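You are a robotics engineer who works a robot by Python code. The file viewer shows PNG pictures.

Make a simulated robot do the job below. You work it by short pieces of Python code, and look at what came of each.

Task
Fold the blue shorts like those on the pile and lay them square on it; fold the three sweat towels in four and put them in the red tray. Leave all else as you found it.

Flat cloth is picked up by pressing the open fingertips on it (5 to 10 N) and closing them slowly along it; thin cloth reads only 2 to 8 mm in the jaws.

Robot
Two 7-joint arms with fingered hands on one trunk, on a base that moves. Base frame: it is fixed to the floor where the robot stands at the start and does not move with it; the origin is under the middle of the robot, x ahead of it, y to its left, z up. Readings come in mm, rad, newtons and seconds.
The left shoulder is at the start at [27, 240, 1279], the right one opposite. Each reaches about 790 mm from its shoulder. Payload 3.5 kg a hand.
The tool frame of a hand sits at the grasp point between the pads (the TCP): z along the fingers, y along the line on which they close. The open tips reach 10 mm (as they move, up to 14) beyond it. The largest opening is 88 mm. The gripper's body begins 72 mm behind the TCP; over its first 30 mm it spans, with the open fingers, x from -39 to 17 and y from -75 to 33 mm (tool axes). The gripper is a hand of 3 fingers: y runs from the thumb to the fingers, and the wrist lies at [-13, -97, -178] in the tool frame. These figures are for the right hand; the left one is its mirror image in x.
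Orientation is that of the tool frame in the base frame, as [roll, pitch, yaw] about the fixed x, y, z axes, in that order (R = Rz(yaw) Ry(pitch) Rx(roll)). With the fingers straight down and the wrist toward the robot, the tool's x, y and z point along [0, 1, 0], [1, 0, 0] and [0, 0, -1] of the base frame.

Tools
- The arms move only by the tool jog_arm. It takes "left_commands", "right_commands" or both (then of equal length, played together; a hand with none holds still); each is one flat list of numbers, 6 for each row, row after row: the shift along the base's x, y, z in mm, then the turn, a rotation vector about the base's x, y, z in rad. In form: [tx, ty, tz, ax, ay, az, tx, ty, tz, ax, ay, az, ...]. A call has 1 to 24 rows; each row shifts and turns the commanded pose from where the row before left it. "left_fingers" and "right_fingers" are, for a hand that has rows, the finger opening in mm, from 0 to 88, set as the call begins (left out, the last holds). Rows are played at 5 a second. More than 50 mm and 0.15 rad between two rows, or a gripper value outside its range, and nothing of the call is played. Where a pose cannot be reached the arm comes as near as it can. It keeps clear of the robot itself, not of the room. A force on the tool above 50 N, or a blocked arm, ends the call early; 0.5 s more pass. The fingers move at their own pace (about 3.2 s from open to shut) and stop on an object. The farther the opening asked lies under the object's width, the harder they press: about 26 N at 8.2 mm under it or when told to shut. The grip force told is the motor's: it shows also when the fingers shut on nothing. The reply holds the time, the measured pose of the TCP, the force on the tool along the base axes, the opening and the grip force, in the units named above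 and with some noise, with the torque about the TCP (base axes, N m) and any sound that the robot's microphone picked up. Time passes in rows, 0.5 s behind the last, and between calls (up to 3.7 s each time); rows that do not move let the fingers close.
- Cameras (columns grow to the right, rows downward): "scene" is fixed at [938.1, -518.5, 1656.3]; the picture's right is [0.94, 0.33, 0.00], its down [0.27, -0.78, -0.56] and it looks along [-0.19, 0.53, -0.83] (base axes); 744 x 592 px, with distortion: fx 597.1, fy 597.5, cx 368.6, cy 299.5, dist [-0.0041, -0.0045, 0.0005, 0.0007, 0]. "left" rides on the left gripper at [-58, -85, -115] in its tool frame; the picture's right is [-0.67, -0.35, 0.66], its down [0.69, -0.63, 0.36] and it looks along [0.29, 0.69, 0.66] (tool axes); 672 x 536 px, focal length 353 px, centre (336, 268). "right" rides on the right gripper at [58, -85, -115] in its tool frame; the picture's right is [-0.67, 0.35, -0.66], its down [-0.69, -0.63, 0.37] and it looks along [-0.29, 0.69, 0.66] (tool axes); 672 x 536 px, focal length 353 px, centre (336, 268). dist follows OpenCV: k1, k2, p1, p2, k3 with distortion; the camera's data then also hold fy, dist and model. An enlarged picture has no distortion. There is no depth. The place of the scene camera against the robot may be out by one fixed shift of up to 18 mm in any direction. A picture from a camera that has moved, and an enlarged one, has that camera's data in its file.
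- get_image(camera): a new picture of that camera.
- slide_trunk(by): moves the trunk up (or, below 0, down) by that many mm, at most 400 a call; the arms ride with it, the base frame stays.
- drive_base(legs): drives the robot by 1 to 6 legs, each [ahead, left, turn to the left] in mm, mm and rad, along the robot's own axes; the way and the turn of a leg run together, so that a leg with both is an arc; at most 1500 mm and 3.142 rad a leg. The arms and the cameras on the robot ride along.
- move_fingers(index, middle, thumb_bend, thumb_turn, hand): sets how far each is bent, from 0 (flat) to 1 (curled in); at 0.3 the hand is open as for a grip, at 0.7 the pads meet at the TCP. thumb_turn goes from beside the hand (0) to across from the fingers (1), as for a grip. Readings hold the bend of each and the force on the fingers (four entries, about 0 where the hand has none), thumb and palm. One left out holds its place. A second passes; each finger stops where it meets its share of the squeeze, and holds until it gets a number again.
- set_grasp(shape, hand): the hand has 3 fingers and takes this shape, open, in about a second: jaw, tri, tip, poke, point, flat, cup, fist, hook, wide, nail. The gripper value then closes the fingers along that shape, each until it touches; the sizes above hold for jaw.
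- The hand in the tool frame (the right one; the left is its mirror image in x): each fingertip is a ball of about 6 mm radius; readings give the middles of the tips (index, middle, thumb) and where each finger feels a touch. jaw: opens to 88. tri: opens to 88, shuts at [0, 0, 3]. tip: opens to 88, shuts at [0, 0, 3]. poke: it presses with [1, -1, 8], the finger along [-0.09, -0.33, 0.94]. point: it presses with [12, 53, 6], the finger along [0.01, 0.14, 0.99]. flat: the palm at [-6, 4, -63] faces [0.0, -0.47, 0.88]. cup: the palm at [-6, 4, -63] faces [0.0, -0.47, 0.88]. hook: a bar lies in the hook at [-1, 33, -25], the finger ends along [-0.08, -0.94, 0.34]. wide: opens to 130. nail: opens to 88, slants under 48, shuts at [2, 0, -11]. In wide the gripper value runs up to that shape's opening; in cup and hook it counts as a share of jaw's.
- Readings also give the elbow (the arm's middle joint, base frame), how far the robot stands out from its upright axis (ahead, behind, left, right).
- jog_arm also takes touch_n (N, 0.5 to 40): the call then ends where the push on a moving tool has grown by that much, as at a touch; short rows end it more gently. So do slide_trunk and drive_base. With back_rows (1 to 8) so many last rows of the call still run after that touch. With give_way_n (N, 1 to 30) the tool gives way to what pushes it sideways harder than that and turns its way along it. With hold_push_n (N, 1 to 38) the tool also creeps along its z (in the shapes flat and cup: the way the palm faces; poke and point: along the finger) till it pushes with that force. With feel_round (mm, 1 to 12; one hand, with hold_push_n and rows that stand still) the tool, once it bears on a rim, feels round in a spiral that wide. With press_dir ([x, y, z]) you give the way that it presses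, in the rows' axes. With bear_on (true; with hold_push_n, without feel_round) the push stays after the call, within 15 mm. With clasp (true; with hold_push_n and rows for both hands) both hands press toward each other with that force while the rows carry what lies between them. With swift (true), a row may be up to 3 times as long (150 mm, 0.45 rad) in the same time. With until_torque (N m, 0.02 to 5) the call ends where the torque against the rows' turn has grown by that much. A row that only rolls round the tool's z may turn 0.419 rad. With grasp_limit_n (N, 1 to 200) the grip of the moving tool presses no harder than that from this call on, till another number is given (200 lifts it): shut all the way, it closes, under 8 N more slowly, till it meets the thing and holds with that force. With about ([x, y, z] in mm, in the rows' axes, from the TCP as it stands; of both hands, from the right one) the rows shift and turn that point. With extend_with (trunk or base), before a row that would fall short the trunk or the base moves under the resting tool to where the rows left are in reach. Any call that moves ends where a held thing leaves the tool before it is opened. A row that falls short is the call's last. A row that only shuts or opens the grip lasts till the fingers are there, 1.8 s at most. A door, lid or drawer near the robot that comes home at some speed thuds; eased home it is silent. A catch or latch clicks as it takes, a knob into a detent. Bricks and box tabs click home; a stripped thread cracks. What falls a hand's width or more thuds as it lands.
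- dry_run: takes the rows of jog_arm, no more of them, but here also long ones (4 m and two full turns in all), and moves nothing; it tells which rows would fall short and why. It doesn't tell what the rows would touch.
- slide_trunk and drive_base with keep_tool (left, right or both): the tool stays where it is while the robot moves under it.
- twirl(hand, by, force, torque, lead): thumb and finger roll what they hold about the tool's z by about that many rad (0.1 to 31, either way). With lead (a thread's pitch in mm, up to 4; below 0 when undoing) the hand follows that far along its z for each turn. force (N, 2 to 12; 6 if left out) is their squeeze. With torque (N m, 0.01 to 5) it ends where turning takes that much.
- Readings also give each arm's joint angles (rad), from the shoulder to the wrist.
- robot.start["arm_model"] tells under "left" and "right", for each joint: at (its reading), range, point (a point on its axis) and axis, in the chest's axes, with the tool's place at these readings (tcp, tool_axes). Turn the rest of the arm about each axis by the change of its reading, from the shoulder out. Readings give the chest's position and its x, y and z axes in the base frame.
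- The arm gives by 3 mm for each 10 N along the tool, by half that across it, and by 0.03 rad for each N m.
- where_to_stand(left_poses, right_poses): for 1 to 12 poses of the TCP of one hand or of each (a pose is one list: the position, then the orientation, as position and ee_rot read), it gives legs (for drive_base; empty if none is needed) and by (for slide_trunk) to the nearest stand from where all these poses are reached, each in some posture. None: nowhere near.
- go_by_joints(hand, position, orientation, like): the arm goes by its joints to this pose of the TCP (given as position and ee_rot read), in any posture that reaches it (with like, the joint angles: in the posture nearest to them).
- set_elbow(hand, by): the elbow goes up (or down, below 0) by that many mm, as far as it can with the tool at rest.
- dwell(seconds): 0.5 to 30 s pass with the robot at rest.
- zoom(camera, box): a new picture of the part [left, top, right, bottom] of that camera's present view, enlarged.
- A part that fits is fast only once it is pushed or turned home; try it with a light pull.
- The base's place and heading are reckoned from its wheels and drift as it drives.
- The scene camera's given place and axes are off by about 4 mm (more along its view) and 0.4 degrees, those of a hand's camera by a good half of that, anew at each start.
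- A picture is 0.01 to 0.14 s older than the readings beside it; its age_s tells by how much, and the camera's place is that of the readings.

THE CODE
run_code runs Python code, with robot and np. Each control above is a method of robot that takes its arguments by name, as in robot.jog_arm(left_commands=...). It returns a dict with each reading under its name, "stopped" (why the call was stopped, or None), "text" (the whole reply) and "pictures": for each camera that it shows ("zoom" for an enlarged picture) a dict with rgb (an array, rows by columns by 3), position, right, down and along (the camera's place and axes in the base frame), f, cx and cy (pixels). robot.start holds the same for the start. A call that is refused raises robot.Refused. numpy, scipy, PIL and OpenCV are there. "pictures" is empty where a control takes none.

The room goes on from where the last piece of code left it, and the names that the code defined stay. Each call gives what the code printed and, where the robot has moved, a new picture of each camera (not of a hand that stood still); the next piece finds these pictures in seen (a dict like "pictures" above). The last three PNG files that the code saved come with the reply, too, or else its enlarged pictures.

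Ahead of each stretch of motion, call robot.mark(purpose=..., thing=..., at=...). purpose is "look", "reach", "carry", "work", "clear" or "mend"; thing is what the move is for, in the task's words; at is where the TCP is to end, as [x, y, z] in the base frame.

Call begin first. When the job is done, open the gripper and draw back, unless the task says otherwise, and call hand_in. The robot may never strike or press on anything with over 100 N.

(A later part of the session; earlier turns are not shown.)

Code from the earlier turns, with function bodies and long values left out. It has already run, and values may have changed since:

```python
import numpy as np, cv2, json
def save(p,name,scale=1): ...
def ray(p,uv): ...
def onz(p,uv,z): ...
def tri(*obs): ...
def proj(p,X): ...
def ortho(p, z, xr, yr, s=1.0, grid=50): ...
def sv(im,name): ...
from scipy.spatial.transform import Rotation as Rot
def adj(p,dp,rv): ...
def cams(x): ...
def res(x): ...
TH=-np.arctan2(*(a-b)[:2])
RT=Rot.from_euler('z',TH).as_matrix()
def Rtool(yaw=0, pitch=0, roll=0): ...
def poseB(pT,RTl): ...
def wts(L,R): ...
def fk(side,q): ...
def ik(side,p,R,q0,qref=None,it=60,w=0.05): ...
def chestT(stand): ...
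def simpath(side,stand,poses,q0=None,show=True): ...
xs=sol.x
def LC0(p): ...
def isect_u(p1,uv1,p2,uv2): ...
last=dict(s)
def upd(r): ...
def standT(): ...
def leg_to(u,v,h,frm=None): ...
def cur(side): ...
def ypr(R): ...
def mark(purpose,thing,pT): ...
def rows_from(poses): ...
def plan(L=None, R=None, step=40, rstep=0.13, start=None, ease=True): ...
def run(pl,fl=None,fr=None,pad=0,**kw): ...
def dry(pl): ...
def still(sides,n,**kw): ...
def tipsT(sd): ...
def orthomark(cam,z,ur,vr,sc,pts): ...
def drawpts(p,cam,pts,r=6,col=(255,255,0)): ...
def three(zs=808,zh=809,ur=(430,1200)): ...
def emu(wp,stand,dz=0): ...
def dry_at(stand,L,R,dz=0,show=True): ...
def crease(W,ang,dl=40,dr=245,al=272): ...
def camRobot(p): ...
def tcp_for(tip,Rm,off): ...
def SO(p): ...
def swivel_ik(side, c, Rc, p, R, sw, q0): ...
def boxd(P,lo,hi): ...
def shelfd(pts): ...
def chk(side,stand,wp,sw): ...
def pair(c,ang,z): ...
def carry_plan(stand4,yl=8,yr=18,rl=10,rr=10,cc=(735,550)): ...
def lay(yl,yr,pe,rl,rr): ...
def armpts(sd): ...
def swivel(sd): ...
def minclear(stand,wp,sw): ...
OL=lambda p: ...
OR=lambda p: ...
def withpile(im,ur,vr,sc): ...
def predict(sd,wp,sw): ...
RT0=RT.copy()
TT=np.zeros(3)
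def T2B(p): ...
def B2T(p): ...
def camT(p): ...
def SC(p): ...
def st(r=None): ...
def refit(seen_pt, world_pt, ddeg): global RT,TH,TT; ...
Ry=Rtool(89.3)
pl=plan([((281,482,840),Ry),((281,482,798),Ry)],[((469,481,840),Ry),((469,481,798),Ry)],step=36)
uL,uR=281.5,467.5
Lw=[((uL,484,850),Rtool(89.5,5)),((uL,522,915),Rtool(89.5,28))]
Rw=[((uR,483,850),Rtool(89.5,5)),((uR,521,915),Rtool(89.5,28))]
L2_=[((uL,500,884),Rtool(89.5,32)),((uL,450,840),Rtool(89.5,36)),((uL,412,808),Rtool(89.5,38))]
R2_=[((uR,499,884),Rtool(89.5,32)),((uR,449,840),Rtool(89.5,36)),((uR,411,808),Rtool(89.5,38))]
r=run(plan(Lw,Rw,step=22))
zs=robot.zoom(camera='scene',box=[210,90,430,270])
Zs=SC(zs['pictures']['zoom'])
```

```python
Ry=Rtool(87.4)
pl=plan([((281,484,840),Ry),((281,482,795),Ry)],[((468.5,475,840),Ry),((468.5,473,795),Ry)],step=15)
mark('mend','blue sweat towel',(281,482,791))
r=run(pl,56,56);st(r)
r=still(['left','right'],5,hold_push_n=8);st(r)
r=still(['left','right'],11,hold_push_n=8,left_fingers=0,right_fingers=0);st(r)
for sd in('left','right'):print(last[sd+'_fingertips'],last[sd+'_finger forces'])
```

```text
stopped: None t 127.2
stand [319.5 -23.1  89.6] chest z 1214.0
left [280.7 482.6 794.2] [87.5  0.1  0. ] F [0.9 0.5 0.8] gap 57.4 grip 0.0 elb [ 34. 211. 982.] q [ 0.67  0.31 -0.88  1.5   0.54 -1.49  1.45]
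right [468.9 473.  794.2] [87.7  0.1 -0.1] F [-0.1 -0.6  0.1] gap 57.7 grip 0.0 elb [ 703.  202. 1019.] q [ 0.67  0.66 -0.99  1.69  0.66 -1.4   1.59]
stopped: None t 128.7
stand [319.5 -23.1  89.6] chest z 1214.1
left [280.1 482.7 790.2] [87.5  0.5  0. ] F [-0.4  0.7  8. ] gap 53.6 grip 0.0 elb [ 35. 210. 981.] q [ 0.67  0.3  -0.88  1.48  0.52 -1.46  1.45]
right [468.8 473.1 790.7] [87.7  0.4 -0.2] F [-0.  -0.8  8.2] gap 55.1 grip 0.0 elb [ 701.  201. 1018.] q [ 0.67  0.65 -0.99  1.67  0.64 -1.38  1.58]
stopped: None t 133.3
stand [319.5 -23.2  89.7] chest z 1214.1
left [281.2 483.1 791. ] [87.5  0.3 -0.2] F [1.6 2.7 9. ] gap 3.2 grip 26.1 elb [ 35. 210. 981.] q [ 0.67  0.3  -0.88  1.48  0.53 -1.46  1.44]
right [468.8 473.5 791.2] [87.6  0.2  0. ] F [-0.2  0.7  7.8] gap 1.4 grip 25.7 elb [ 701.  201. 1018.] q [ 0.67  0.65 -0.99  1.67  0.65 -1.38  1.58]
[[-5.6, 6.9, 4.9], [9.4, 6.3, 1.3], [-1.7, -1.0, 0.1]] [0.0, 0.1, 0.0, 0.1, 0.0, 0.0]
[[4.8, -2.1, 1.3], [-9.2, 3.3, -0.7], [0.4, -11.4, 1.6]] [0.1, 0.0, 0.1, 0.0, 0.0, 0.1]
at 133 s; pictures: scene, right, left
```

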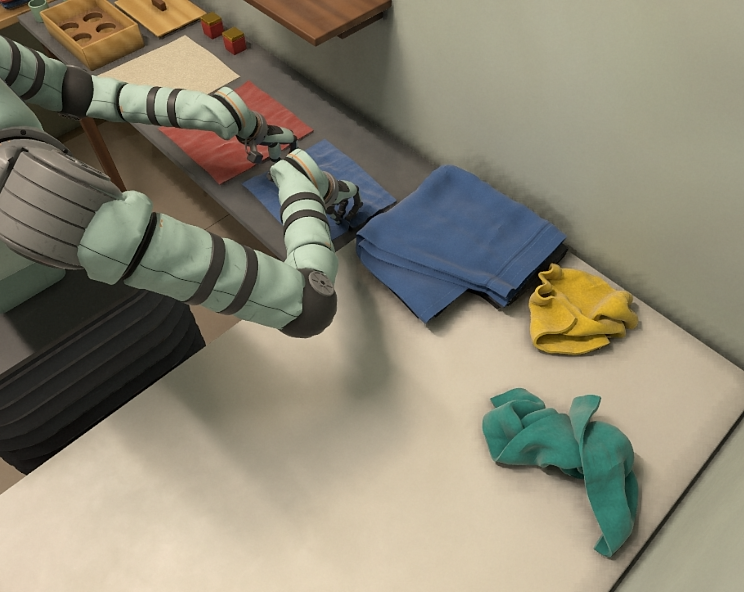

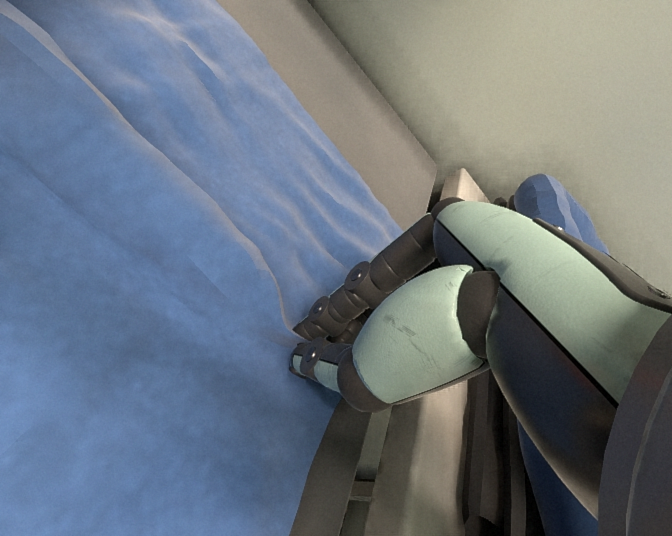

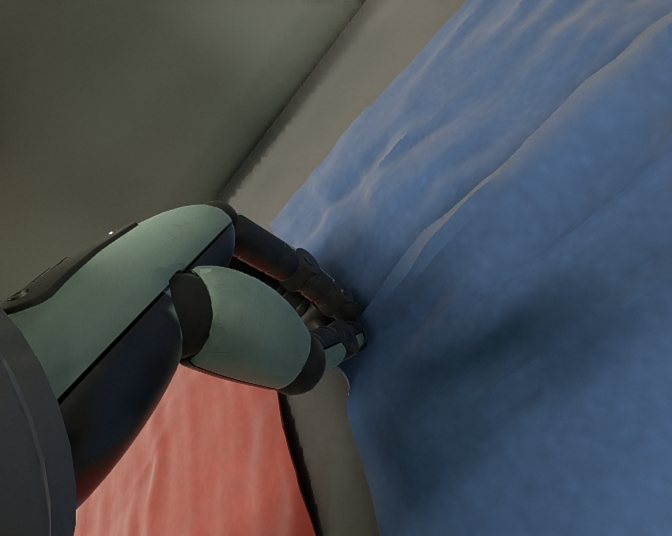

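```python
zl=robot.zoom(camera='left',box=[270,240,450,420]);save(zl['pictures']['zoom'],'z1.png')
zr=robot.zoom(camera='right',box=[220,260,400,440]);save(zr['pictures']['zoom'],'z2.png')
zs=robot.zoom(camera='scene',box=[210,90,430,270]);Zs=SC(zs['pictures']['zoom'])
sv(np.hstack([ortho(Zs,787,(200,540),(320,660),1.8),ortho(camT(seen['left']),787,(200,540),(420,660),1.8),ortho(camT(seen['right']),787,(200,540),(420,660),1.8)]),'o1.png')
```

```text
at 133 s; pictures: z1.png, z2.png, o1.png
```

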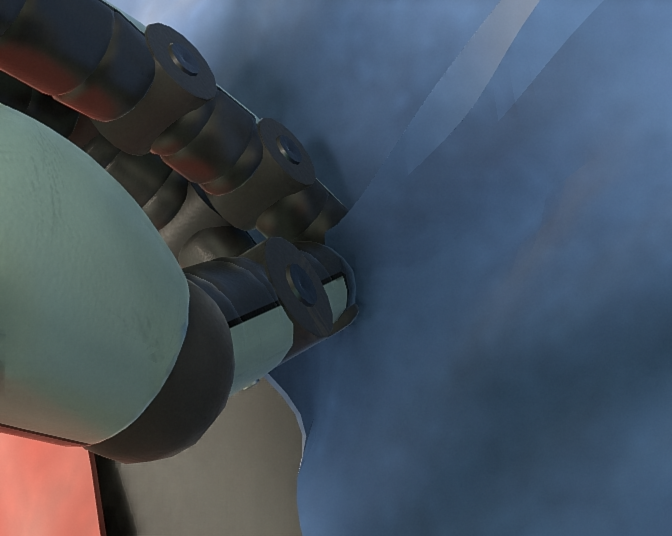

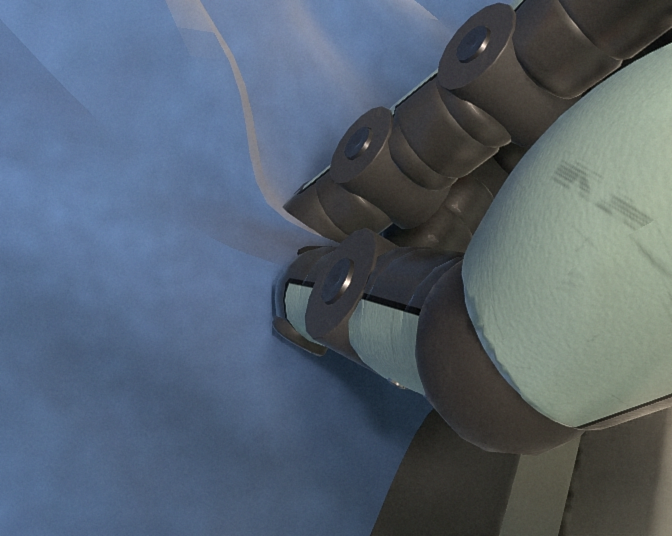

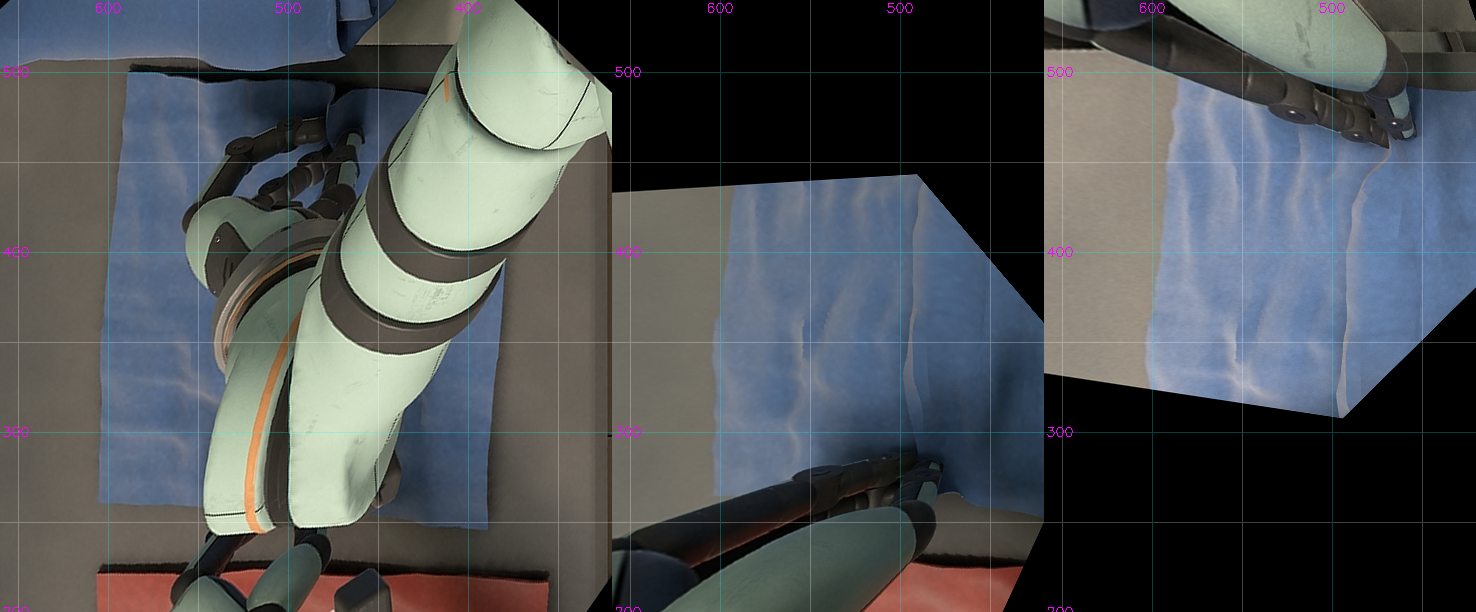

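```python
pL,RL=cur('left');pR,RR=cur('right')
mark('work','blue sweat towel',pL+[0,0,38])
r=run(plan([(pL+[0,0,38],RL)],[(pR+[0,0,38],RR)],step=10));st(r)
zs=robot.zoom(camera='scene',box=[210,90,430,270]);save(zs['pictures']['zoom'],'z3.png',1.4)
```

```text
stopped: None t 134.8
stand [319.5 -23.1  89.6] chest z 1214.0
left [281.1 482.6 825.4] [87.5  0.1  0. ] F [ 1.8 -0.5 -1.1] gap 2.9 grip 26.0 elb [ 34. 213. 983.] q [ 0.68  0.31 -0.82  1.58  0.6  -1.61  1.45]
right [469.1 472.7 825.8] [87.7  0.1 -0.1] F [-2.4 -0.2 -0.8] gap 0.6 grip 26.0 elb [ 709.  204. 1027.] q [ 0.69  0.69 -0.94  1.78  0.74 -1.5   1.6 ]
at 135 s; pictures: scene, right, left, z3.png
```

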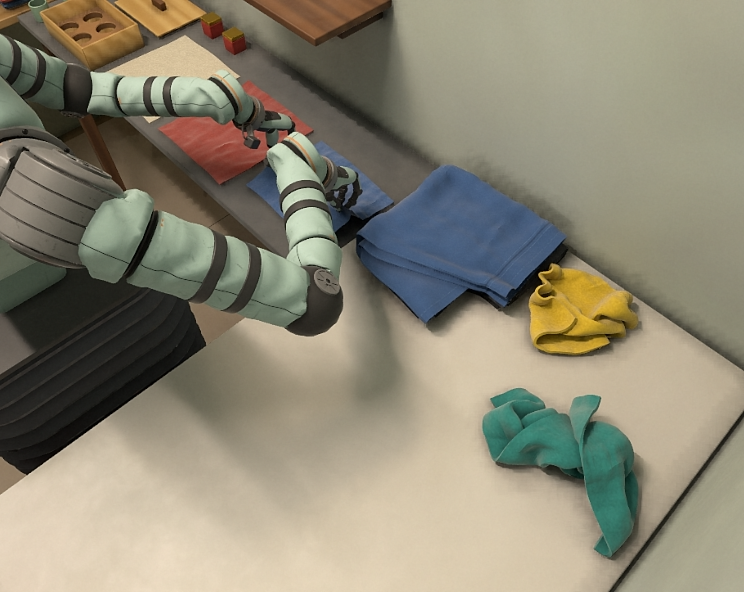

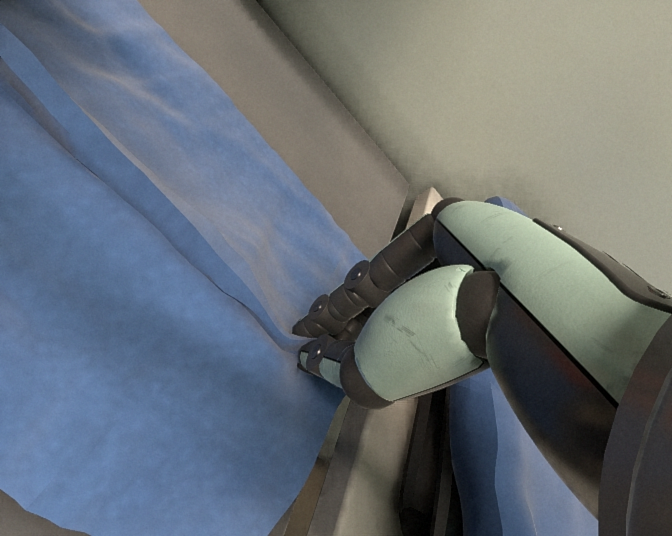

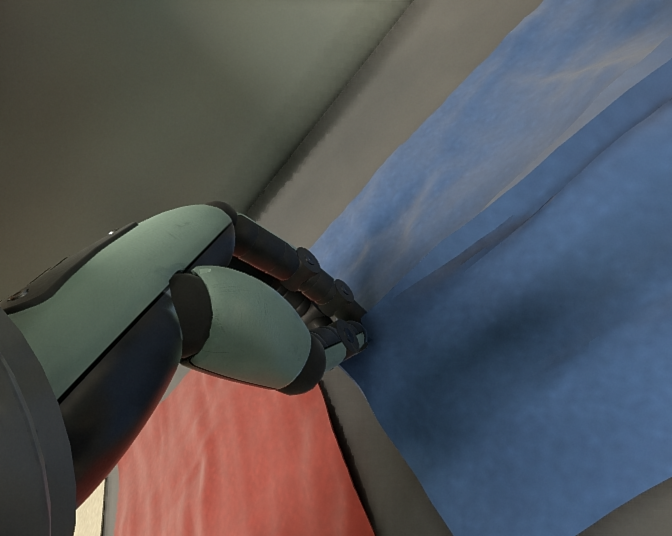

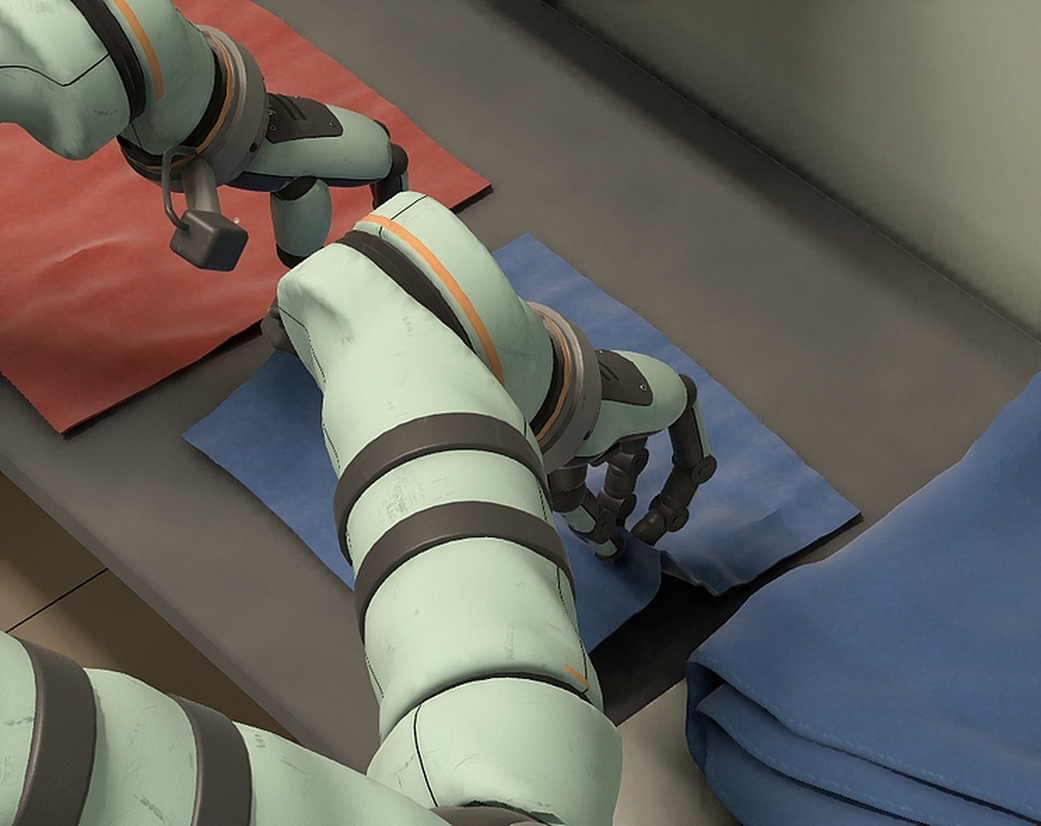

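```python
uL,uR=281.5,468
Lw=[((uL,490,875),Rtool(88,8)),((uL,520,932),Rtool(89,26))]
Rw=[((uR,482,875),Rtool(88,8)),((uR,518,932),Rtool(89,26))]
mark('work','blue sweat towel',Lw[-1][0])
r=run(plan(Lw,Rw,step=20));st(r)
zs=robot.zoom(camera='scene',box=[230,70,430,250]);save(zs['pictures']['zoom'],'z3.png',1.4)
```

```text
stopped: None t 136.8
stand [319.5 -23.1  89.6] chest z 1214.3
left [281.3 520.2 932.4] [88.7 26.1  0. ] F [ 2.2  1.  -0.6] gap 2.9 grip 26.0 elb [ 16. 220. 993.] q [ 0.7   0.37 -0.85  1.8   0.23 -1.58  1.57]
right [467.6 518.4 932.2] [88.8 25.9  0.1] F [-1.7 -1.8 -0.3] gap 0.6 grip 26.2 elb [ 725.  204. 1041.] q [ 0.7   0.75 -0.9   1.96  0.35 -1.47  1.7 ]
at 138 s; pictures: scene, right, left, z3.png
```

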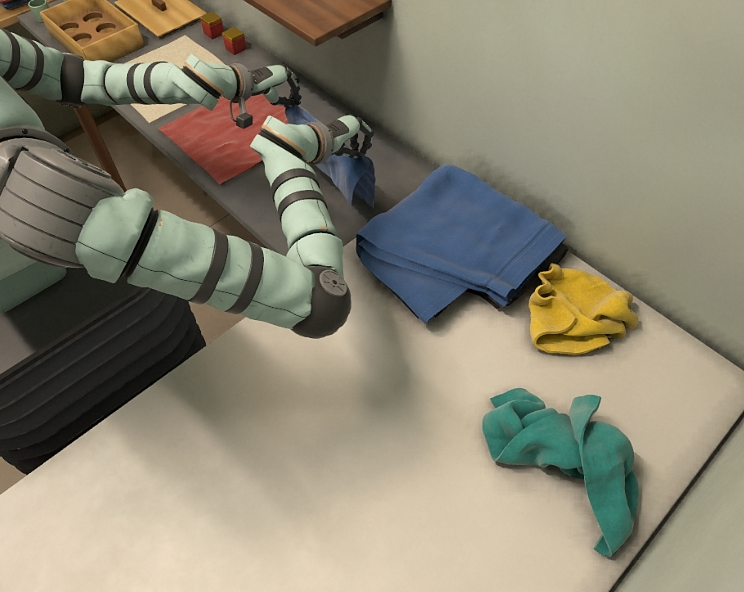

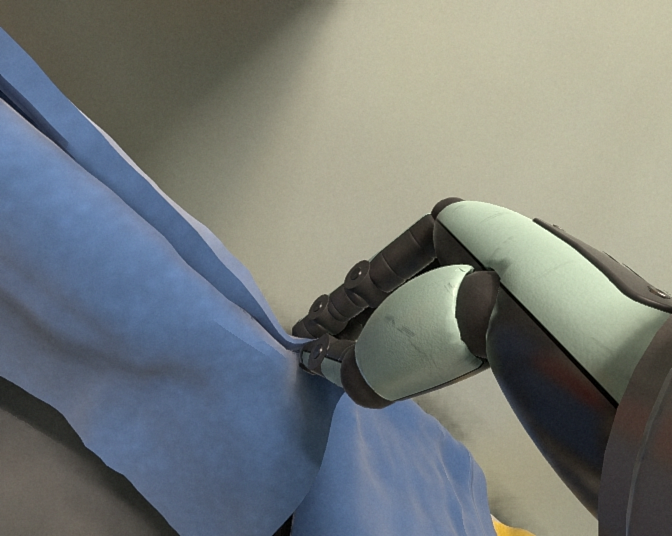

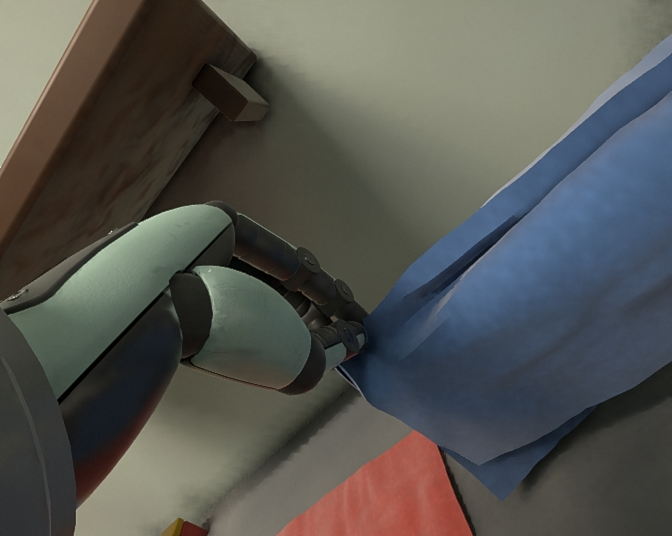

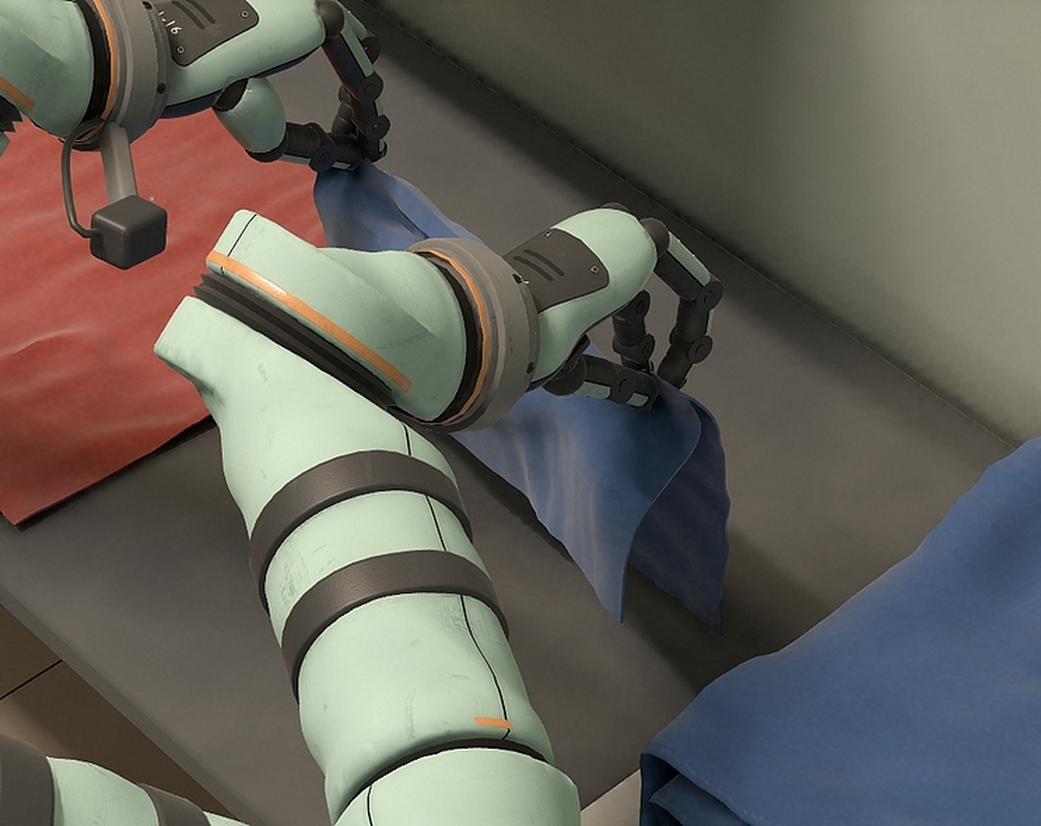

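```python
def onu(p,uv,u):
    o,d=ray(p,uv);return (o+d*(u-o[0])/d[0]).round(1)
Zs=SC(zs['pictures']['zoom']);Lx=camT(seen['left'])
for u in(258,268):print('L',u,onu(Lx,(478,463),u),onu(Lx,(503,499),u))
for u in(483,493):print('R',u,onu(Zs,(622/1.4,623/1.4),u),onu(Zs,(721/1.4,633/1.4),u))
```

```text
L 258 [258.  534.5 807.6] [258.  517.9 796.5]
L 268 [268.  516.2 832. ] [268.  501.7 822.3]
R 483 [483.  483.5 834.8] [483.  540.9 786.6]
R 493 [493.  474.6 848.9] [493.  531.1 801.5]
at 138 s; pictures: none, as the robot has not moved
```

```python
def both(ws,uL,uR,yaw=89.5,dv=0): return [((uL,v,z),Rtool(yaw,p)) for v,z,p in ws],[((uR,v+dv,z),Rtool(yaw,p)) for v,z,p in ws]
Lw,Rw=both([(508,902,30),(462,874,34),(424,842,37),(386,806,38)],281.5,467.5)
pl=plan(Lw,Rw,step=15);dry(pl)
mark('work','blue sweat towel',Lw[-1][0])
r=run(pl);st(r)
zs=robot.zoom(camera='scene',box=[210,110,410,280]);save(zs['pictures']['zoom'],'z3.png',1.4)
```

```text
14 rows: every row is in reach
left fingertips at the last pose, as now bent (base frame): [[442.0, 223.0, 807.0], [428.0, 228.0, 808.0], [434.0, 218.0, 805.0]]
right fingertips at the last pose, as now bent (base frame): [[592.0, 134.0, 804.0], [606.0, 130.0, 809.0], [597.0, 125.0, 801.0]]
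stopped: None t 141.4
stand [319.5 -23.1  89.6] chest z 1214.3
left [281.6 386.1 805.9] [89.6 37.8 -0.1] F [ 2.9  2.2 -1.2] gap 2.6 grip 26.5 elb [ -3. 115. 938.] q [ 0.36  0.39 -1.22  1.77 -0.49 -1.53  2.03]
right [467.4 385.6 805.8] [89.6 38.2  0. ] F [-0.8 -0.9 -0.5] gap 0.6 grip 26.0 elb [730.  90. 974.] q [ 0.29  0.7  -1.17  1.93 -0.52 -1.4   2.1 ]
at 141 s; pictures: scene, right, left, z3.png
```

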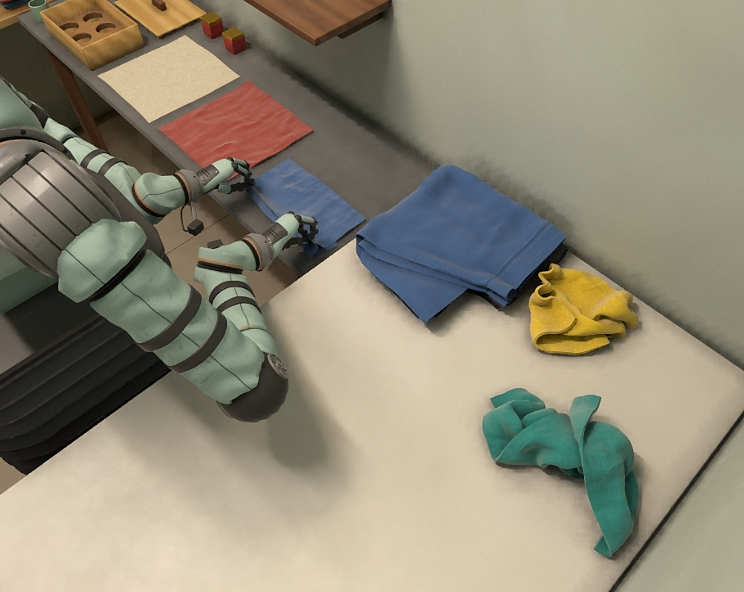

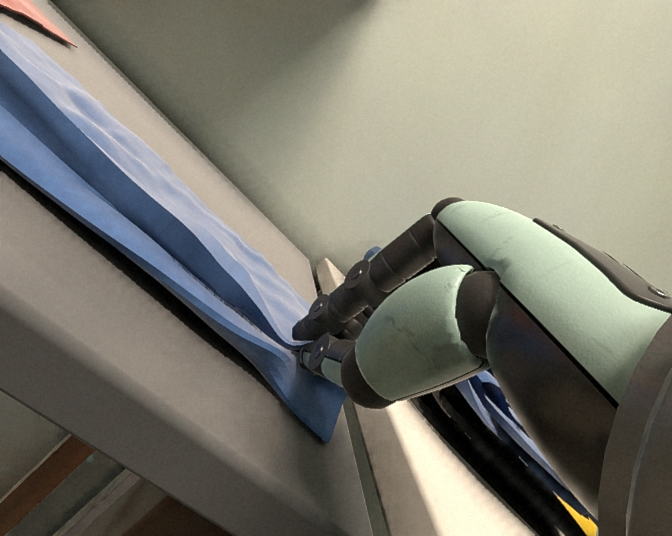

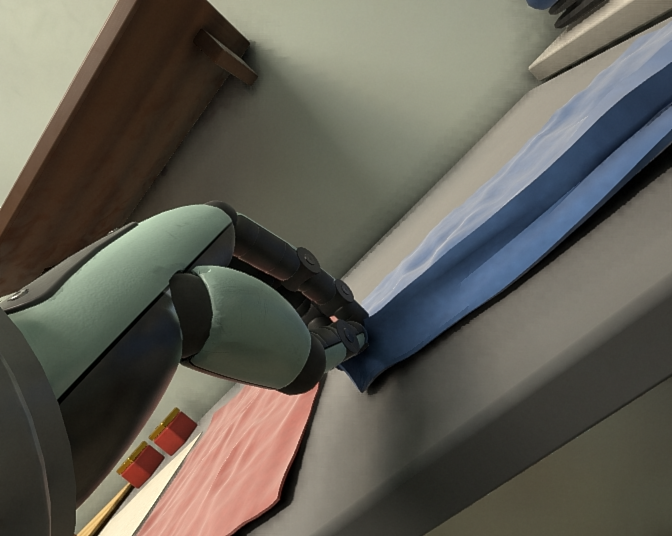

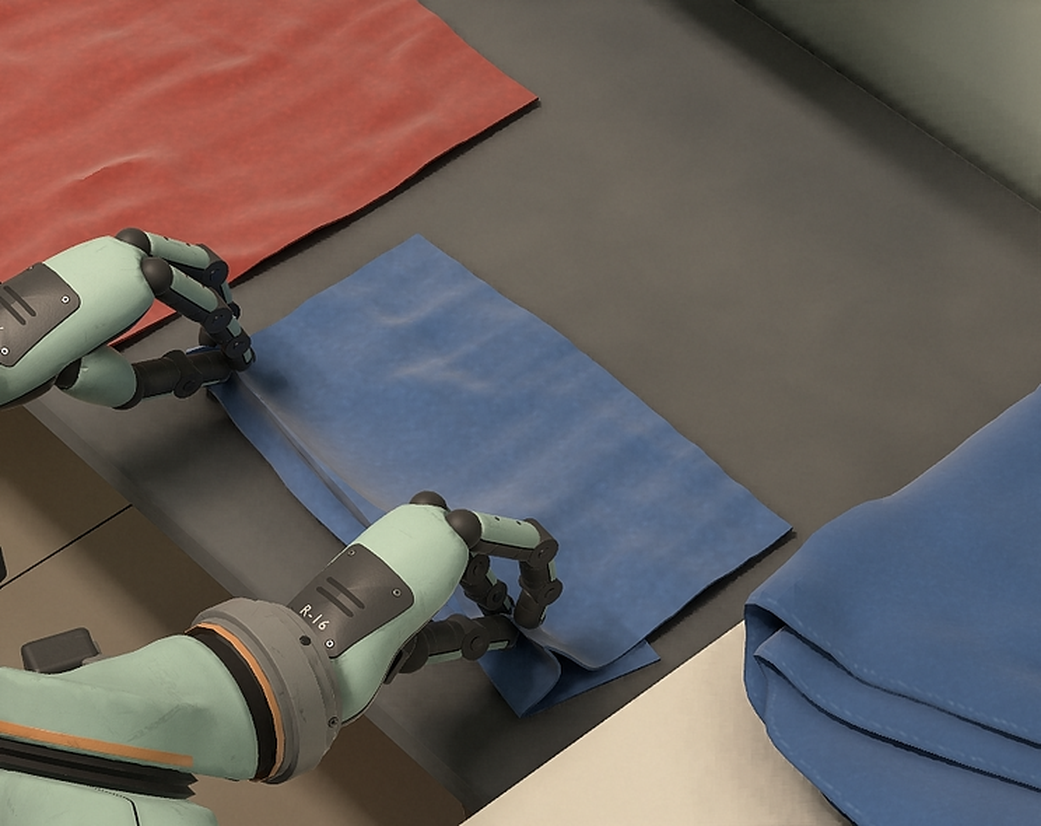

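```python
Zs=SC(zs['pictures']['zoom'])
for n,uv,zz in[('top FR',(793,531),789),('top FL',(418,234),789),('low corner',(661,660),786),('bulge R',(520,716),788),('bulge L',(208,390),790)]:print(n,onz(Zs,(uv[0]/1.4,uv[1]/1.4),zz).round(1))
sv(ortho(Zs,788,(220,540),(320,560),3),'o1.png')
z=robot.zoom(camera='scene',box=[280,215,370,275]);save(z['pictures']['zoom'],'z1.png',1.3)
```

```text
top FR [496.  507.6 789. ]
top FL [256.3 507.9 789. ]
low corner [507.5 425.2 786. ]
bulge R [492.1 365.8 788. ]
bulge L [270.3 383.1 790. ]
at 141 s; pictures: o1.png, z1.png
```

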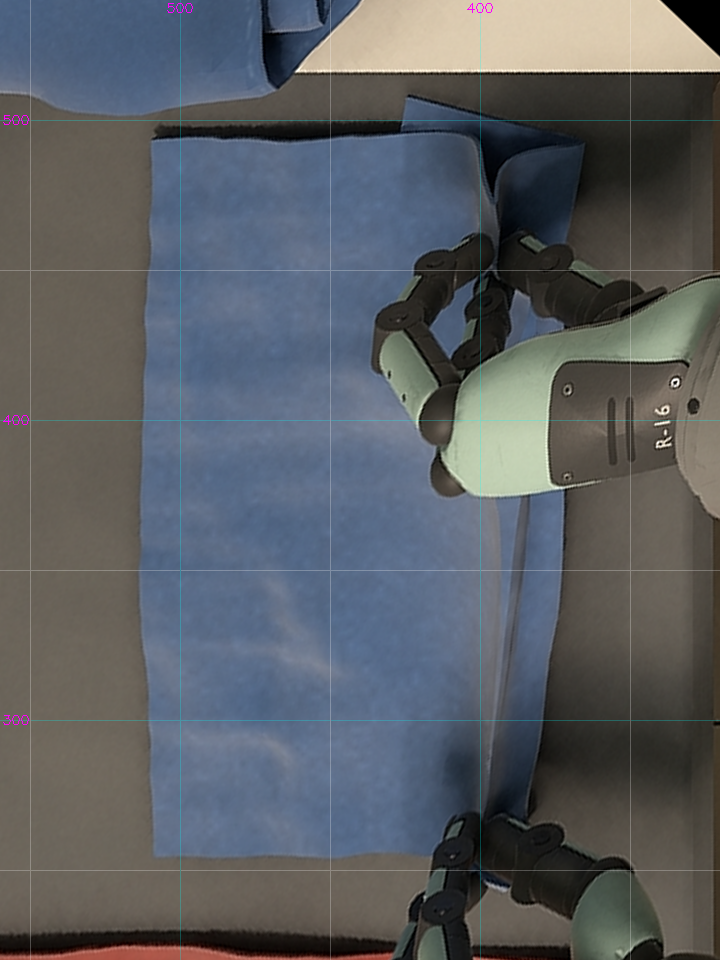

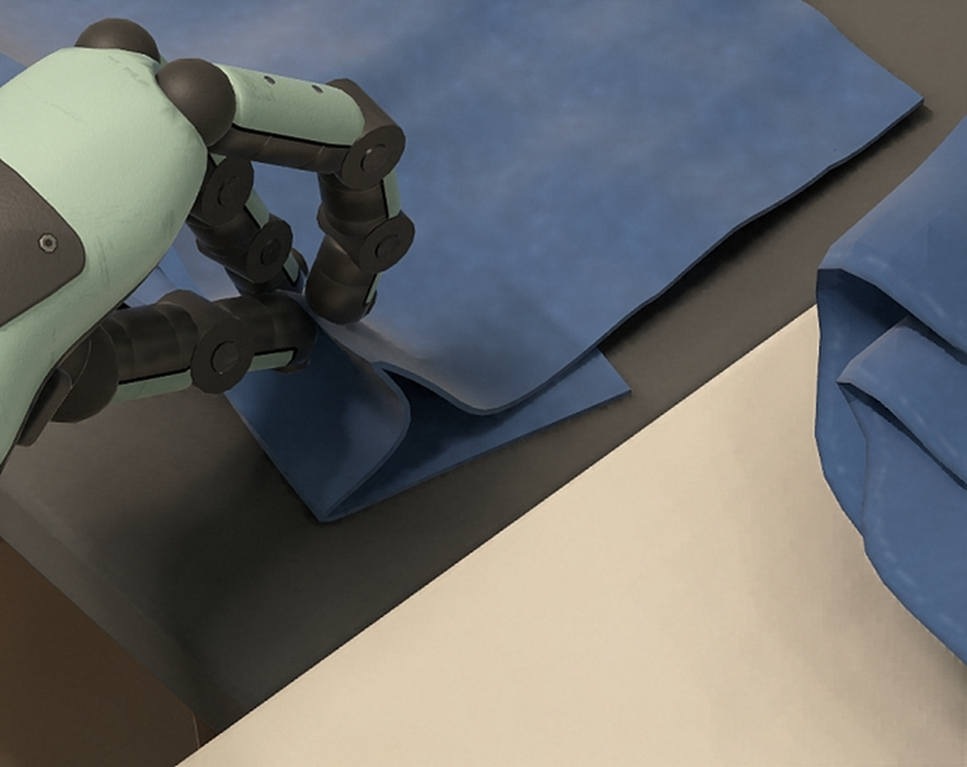

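```python
Lw,Rw=both([(358,803,28),(328,801,16)],281.5,467.5)
pl=plan(Lw,Rw,step=12,rstep=0.08);dry(pl)
mark('work','blue sweat towel',Lw[-1][0])
r=run(pl);st(r)
zs=robot.zoom(camera='scene',box=[200,130,380,290]);Zs=SC(zs['pictures']['zoom']);save(Zs,'z3.png',1.4)
sv(ortho(Zs,788,(220,540),(280,520),3),'o1.png')
```

```text
6 rows: every row is in reach
left fingertips at the last pose, as now bent (base frame): [[414.0, 172.0, 799.0], [401.0, 177.0, 801.0], [406.0, 166.0, 800.0]]
right fingertips at the last pose, as now bent (base frame): [[564.0, 81.0, 799.0], [579.0, 80.0, 803.0], [569.0, 73.0, 798.0]]
stopped: None t 143.1
stand [319.5 -23.1  89.6] chest z 1213.4
left [281.8 327.  801. ] [89.6 15.9  0. ] F [2.2 2.1 1.1] gap 1.7 grip 25.9 elb [ -1.  83. 927.] q [ 0.25  0.36 -1.1   2.   -0.04 -1.69  1.75]
right [467.2 328.  801.6] [89.5 15.8  0.1] F [-2.5 -0.3  1.3] gap 0.6 grip 25.8 elb [743.  78. 980.] q [ 0.24  0.75 -1.08  2.17  0.02 -1.54  1.83]
at 143 s; pictures: scene, right, left, z3.png, o1.png
```

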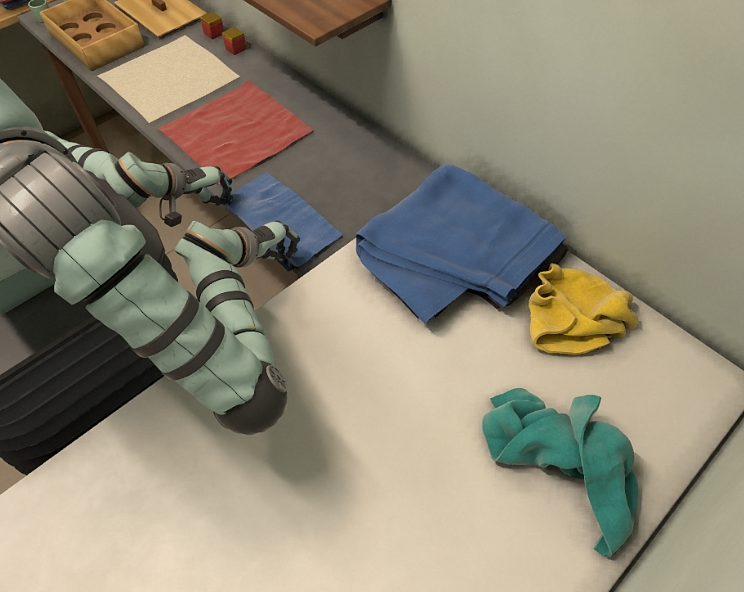

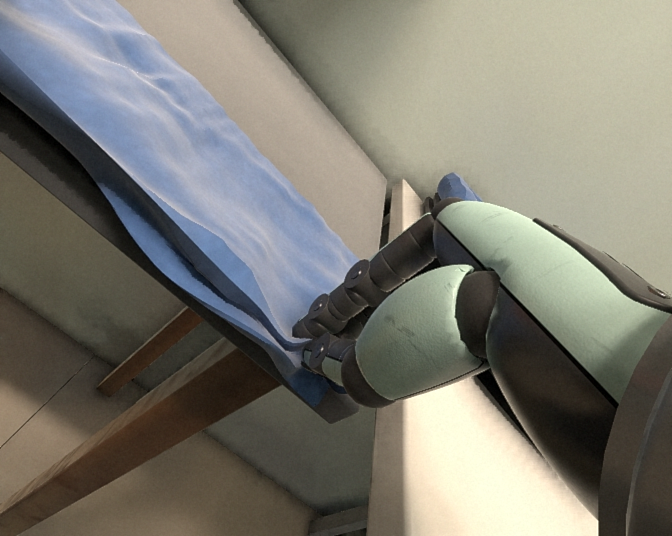

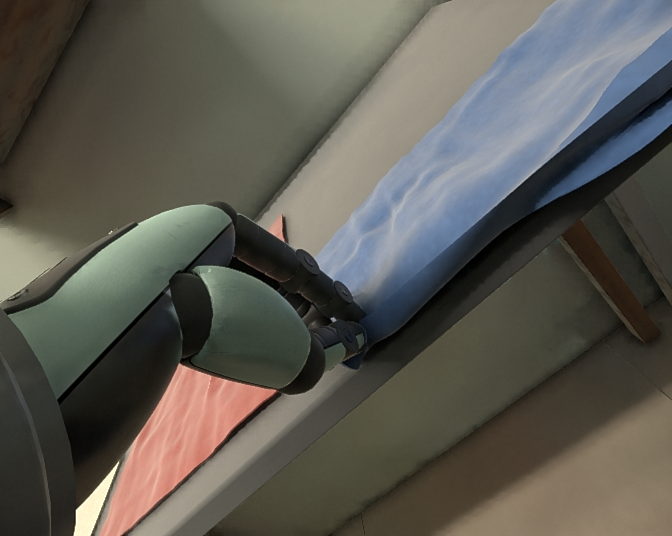

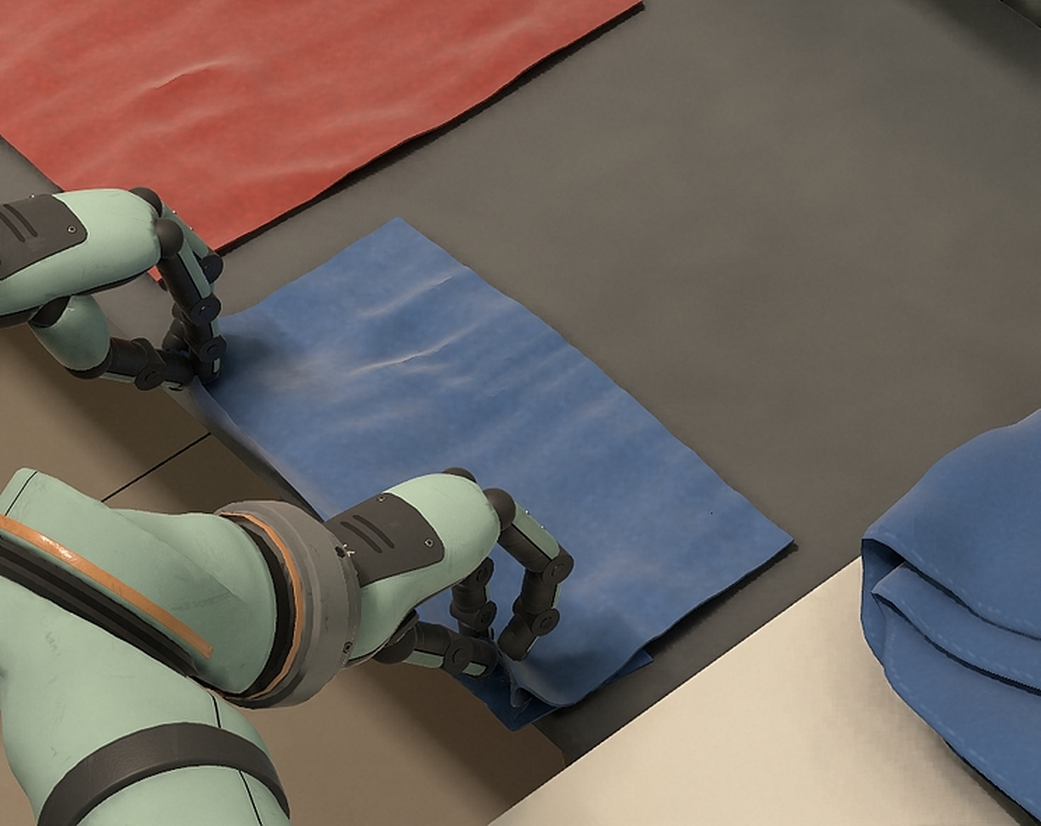

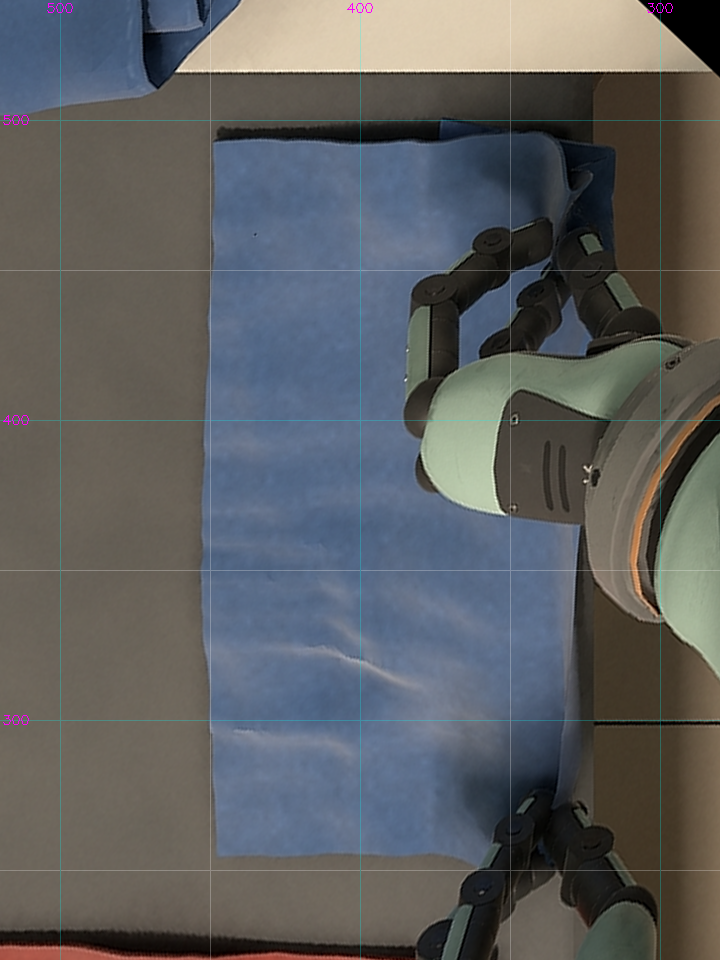

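```python
Lw,Rw=both([(350,860,12),(385,936,8)],281.5,467.5)
pl=plan(Lw,Rw,step=22);dry(pl)
mark('mend','blue sweat towel',Lw[-1][0])
r=run(pl);st(r)
zs=robot.zoom(camera='scene',box=[190,90,390,270]);Zs=SC(zs['pictures']['zoom']);save(Zs,'z3.png',1.4)
```

```text
8 rows: every row is in reach
left fingertips at the last pose, as now bent (base frame): [[441.0, 223.0, 933.0], [427.0, 229.0, 935.0], [432.0, 218.0, 935.0]]
right fingertips at the last pose, as now bent (base frame): [[592.0, 132.0, 933.0], [607.0, 131.0, 936.0], [596.0, 124.0, 934.0]]
stopped: None t 145.2
stand [319.5 -23.1  89.6] chest z 1213.2
left [281.1 386.2 935.6] [89.3  8.4  0. ] F [ 3.1  0.3 -0.7] gap 0.0 grip 25.8 elb [ 65. 140. 935.] q [ 0.42  0.14 -0.71  2.17  0.52 -2.2   1.52]
right [468.2 385.6 935.7] [89.5  8.1  0.1] F [-2.9 -1.3 -0.4] gap 0.6 grip 26.1 elb [725. 152. 997.] q [ 0.47  0.69 -0.7   2.35  0.82 -2.03  1.72]
at 146 s; pictures: scene, right, left, z3.png
```

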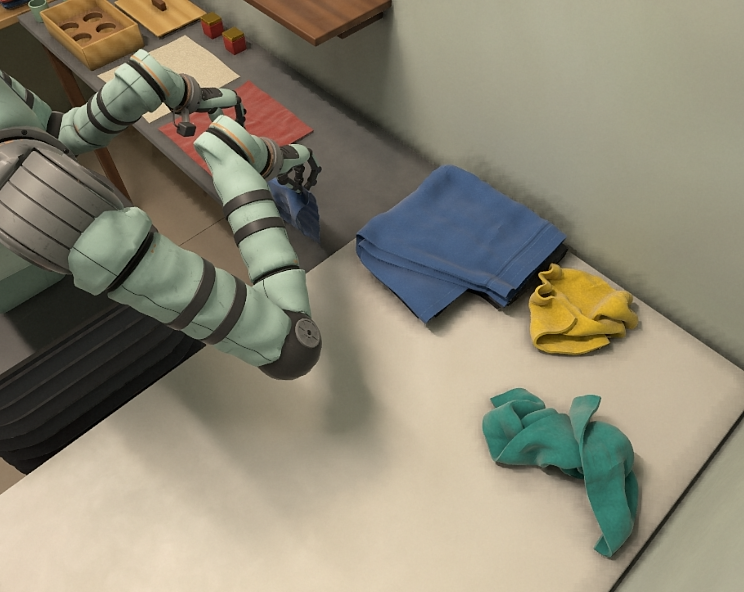

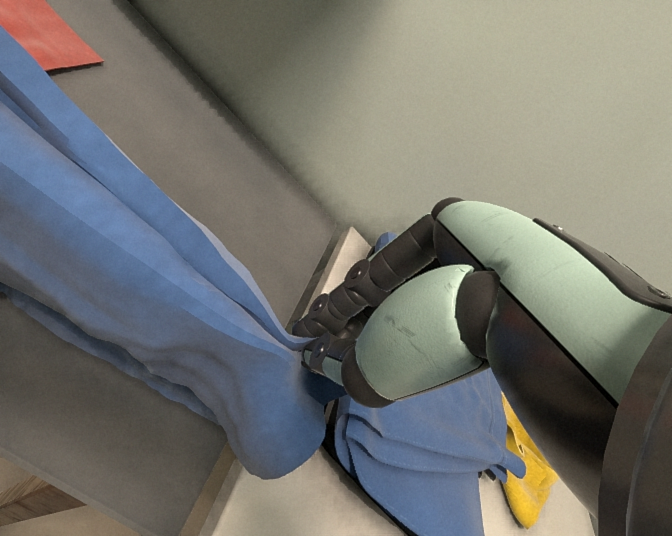

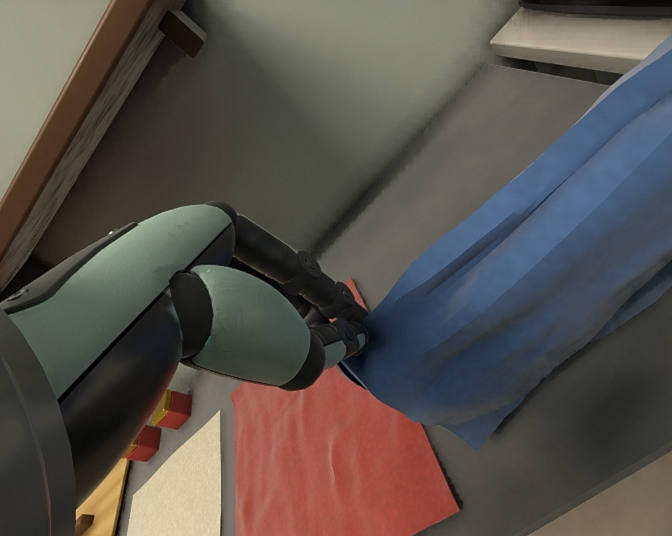

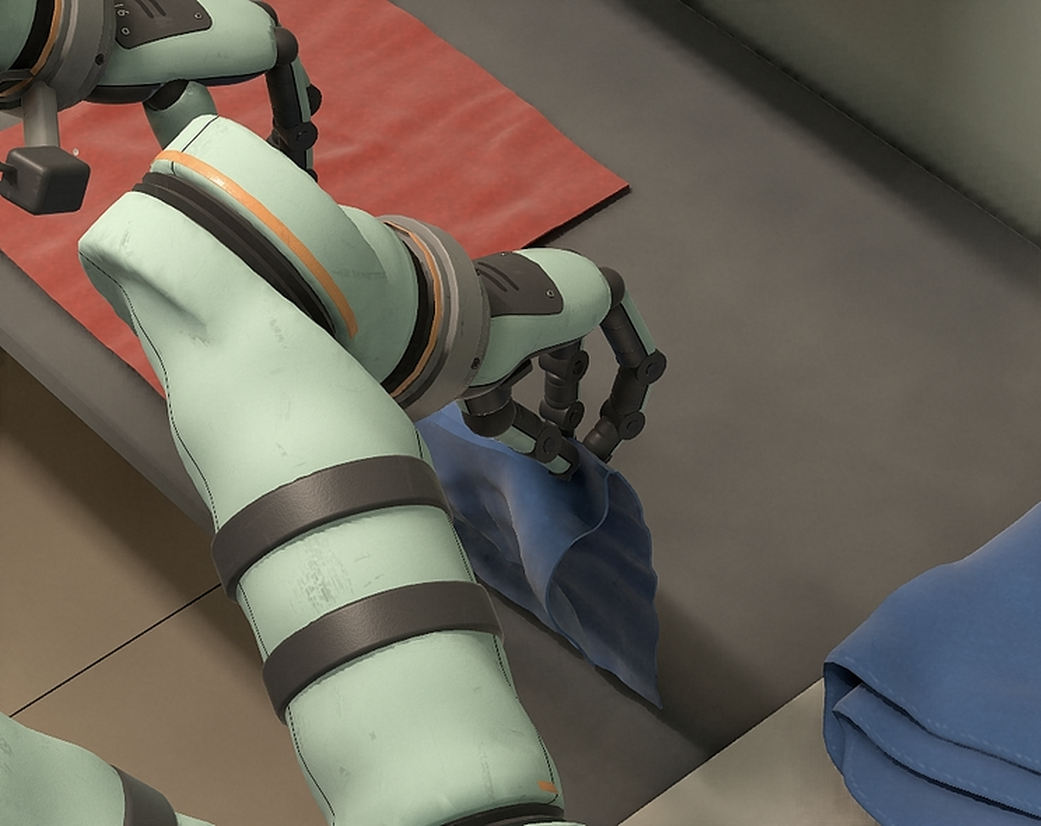

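```python
z=robot.zoom(camera='scene',box=[265,170,335,245]);Zs=SC(z['pictures']['zoom']);save(Zs,'z1.png',1.3)
z=robot.zoom(camera='right',box=[0,220,380,520]);save(z['pictures']['zoom'],'z2.png',1.5)
z=robot.zoom(camera='left',box=[330,220,672,490]);save(z['pictures']['zoom'],'z3.png',1.5)
```

```text
at 147 s; pictures: z1.png, z2.png, z3.png
```

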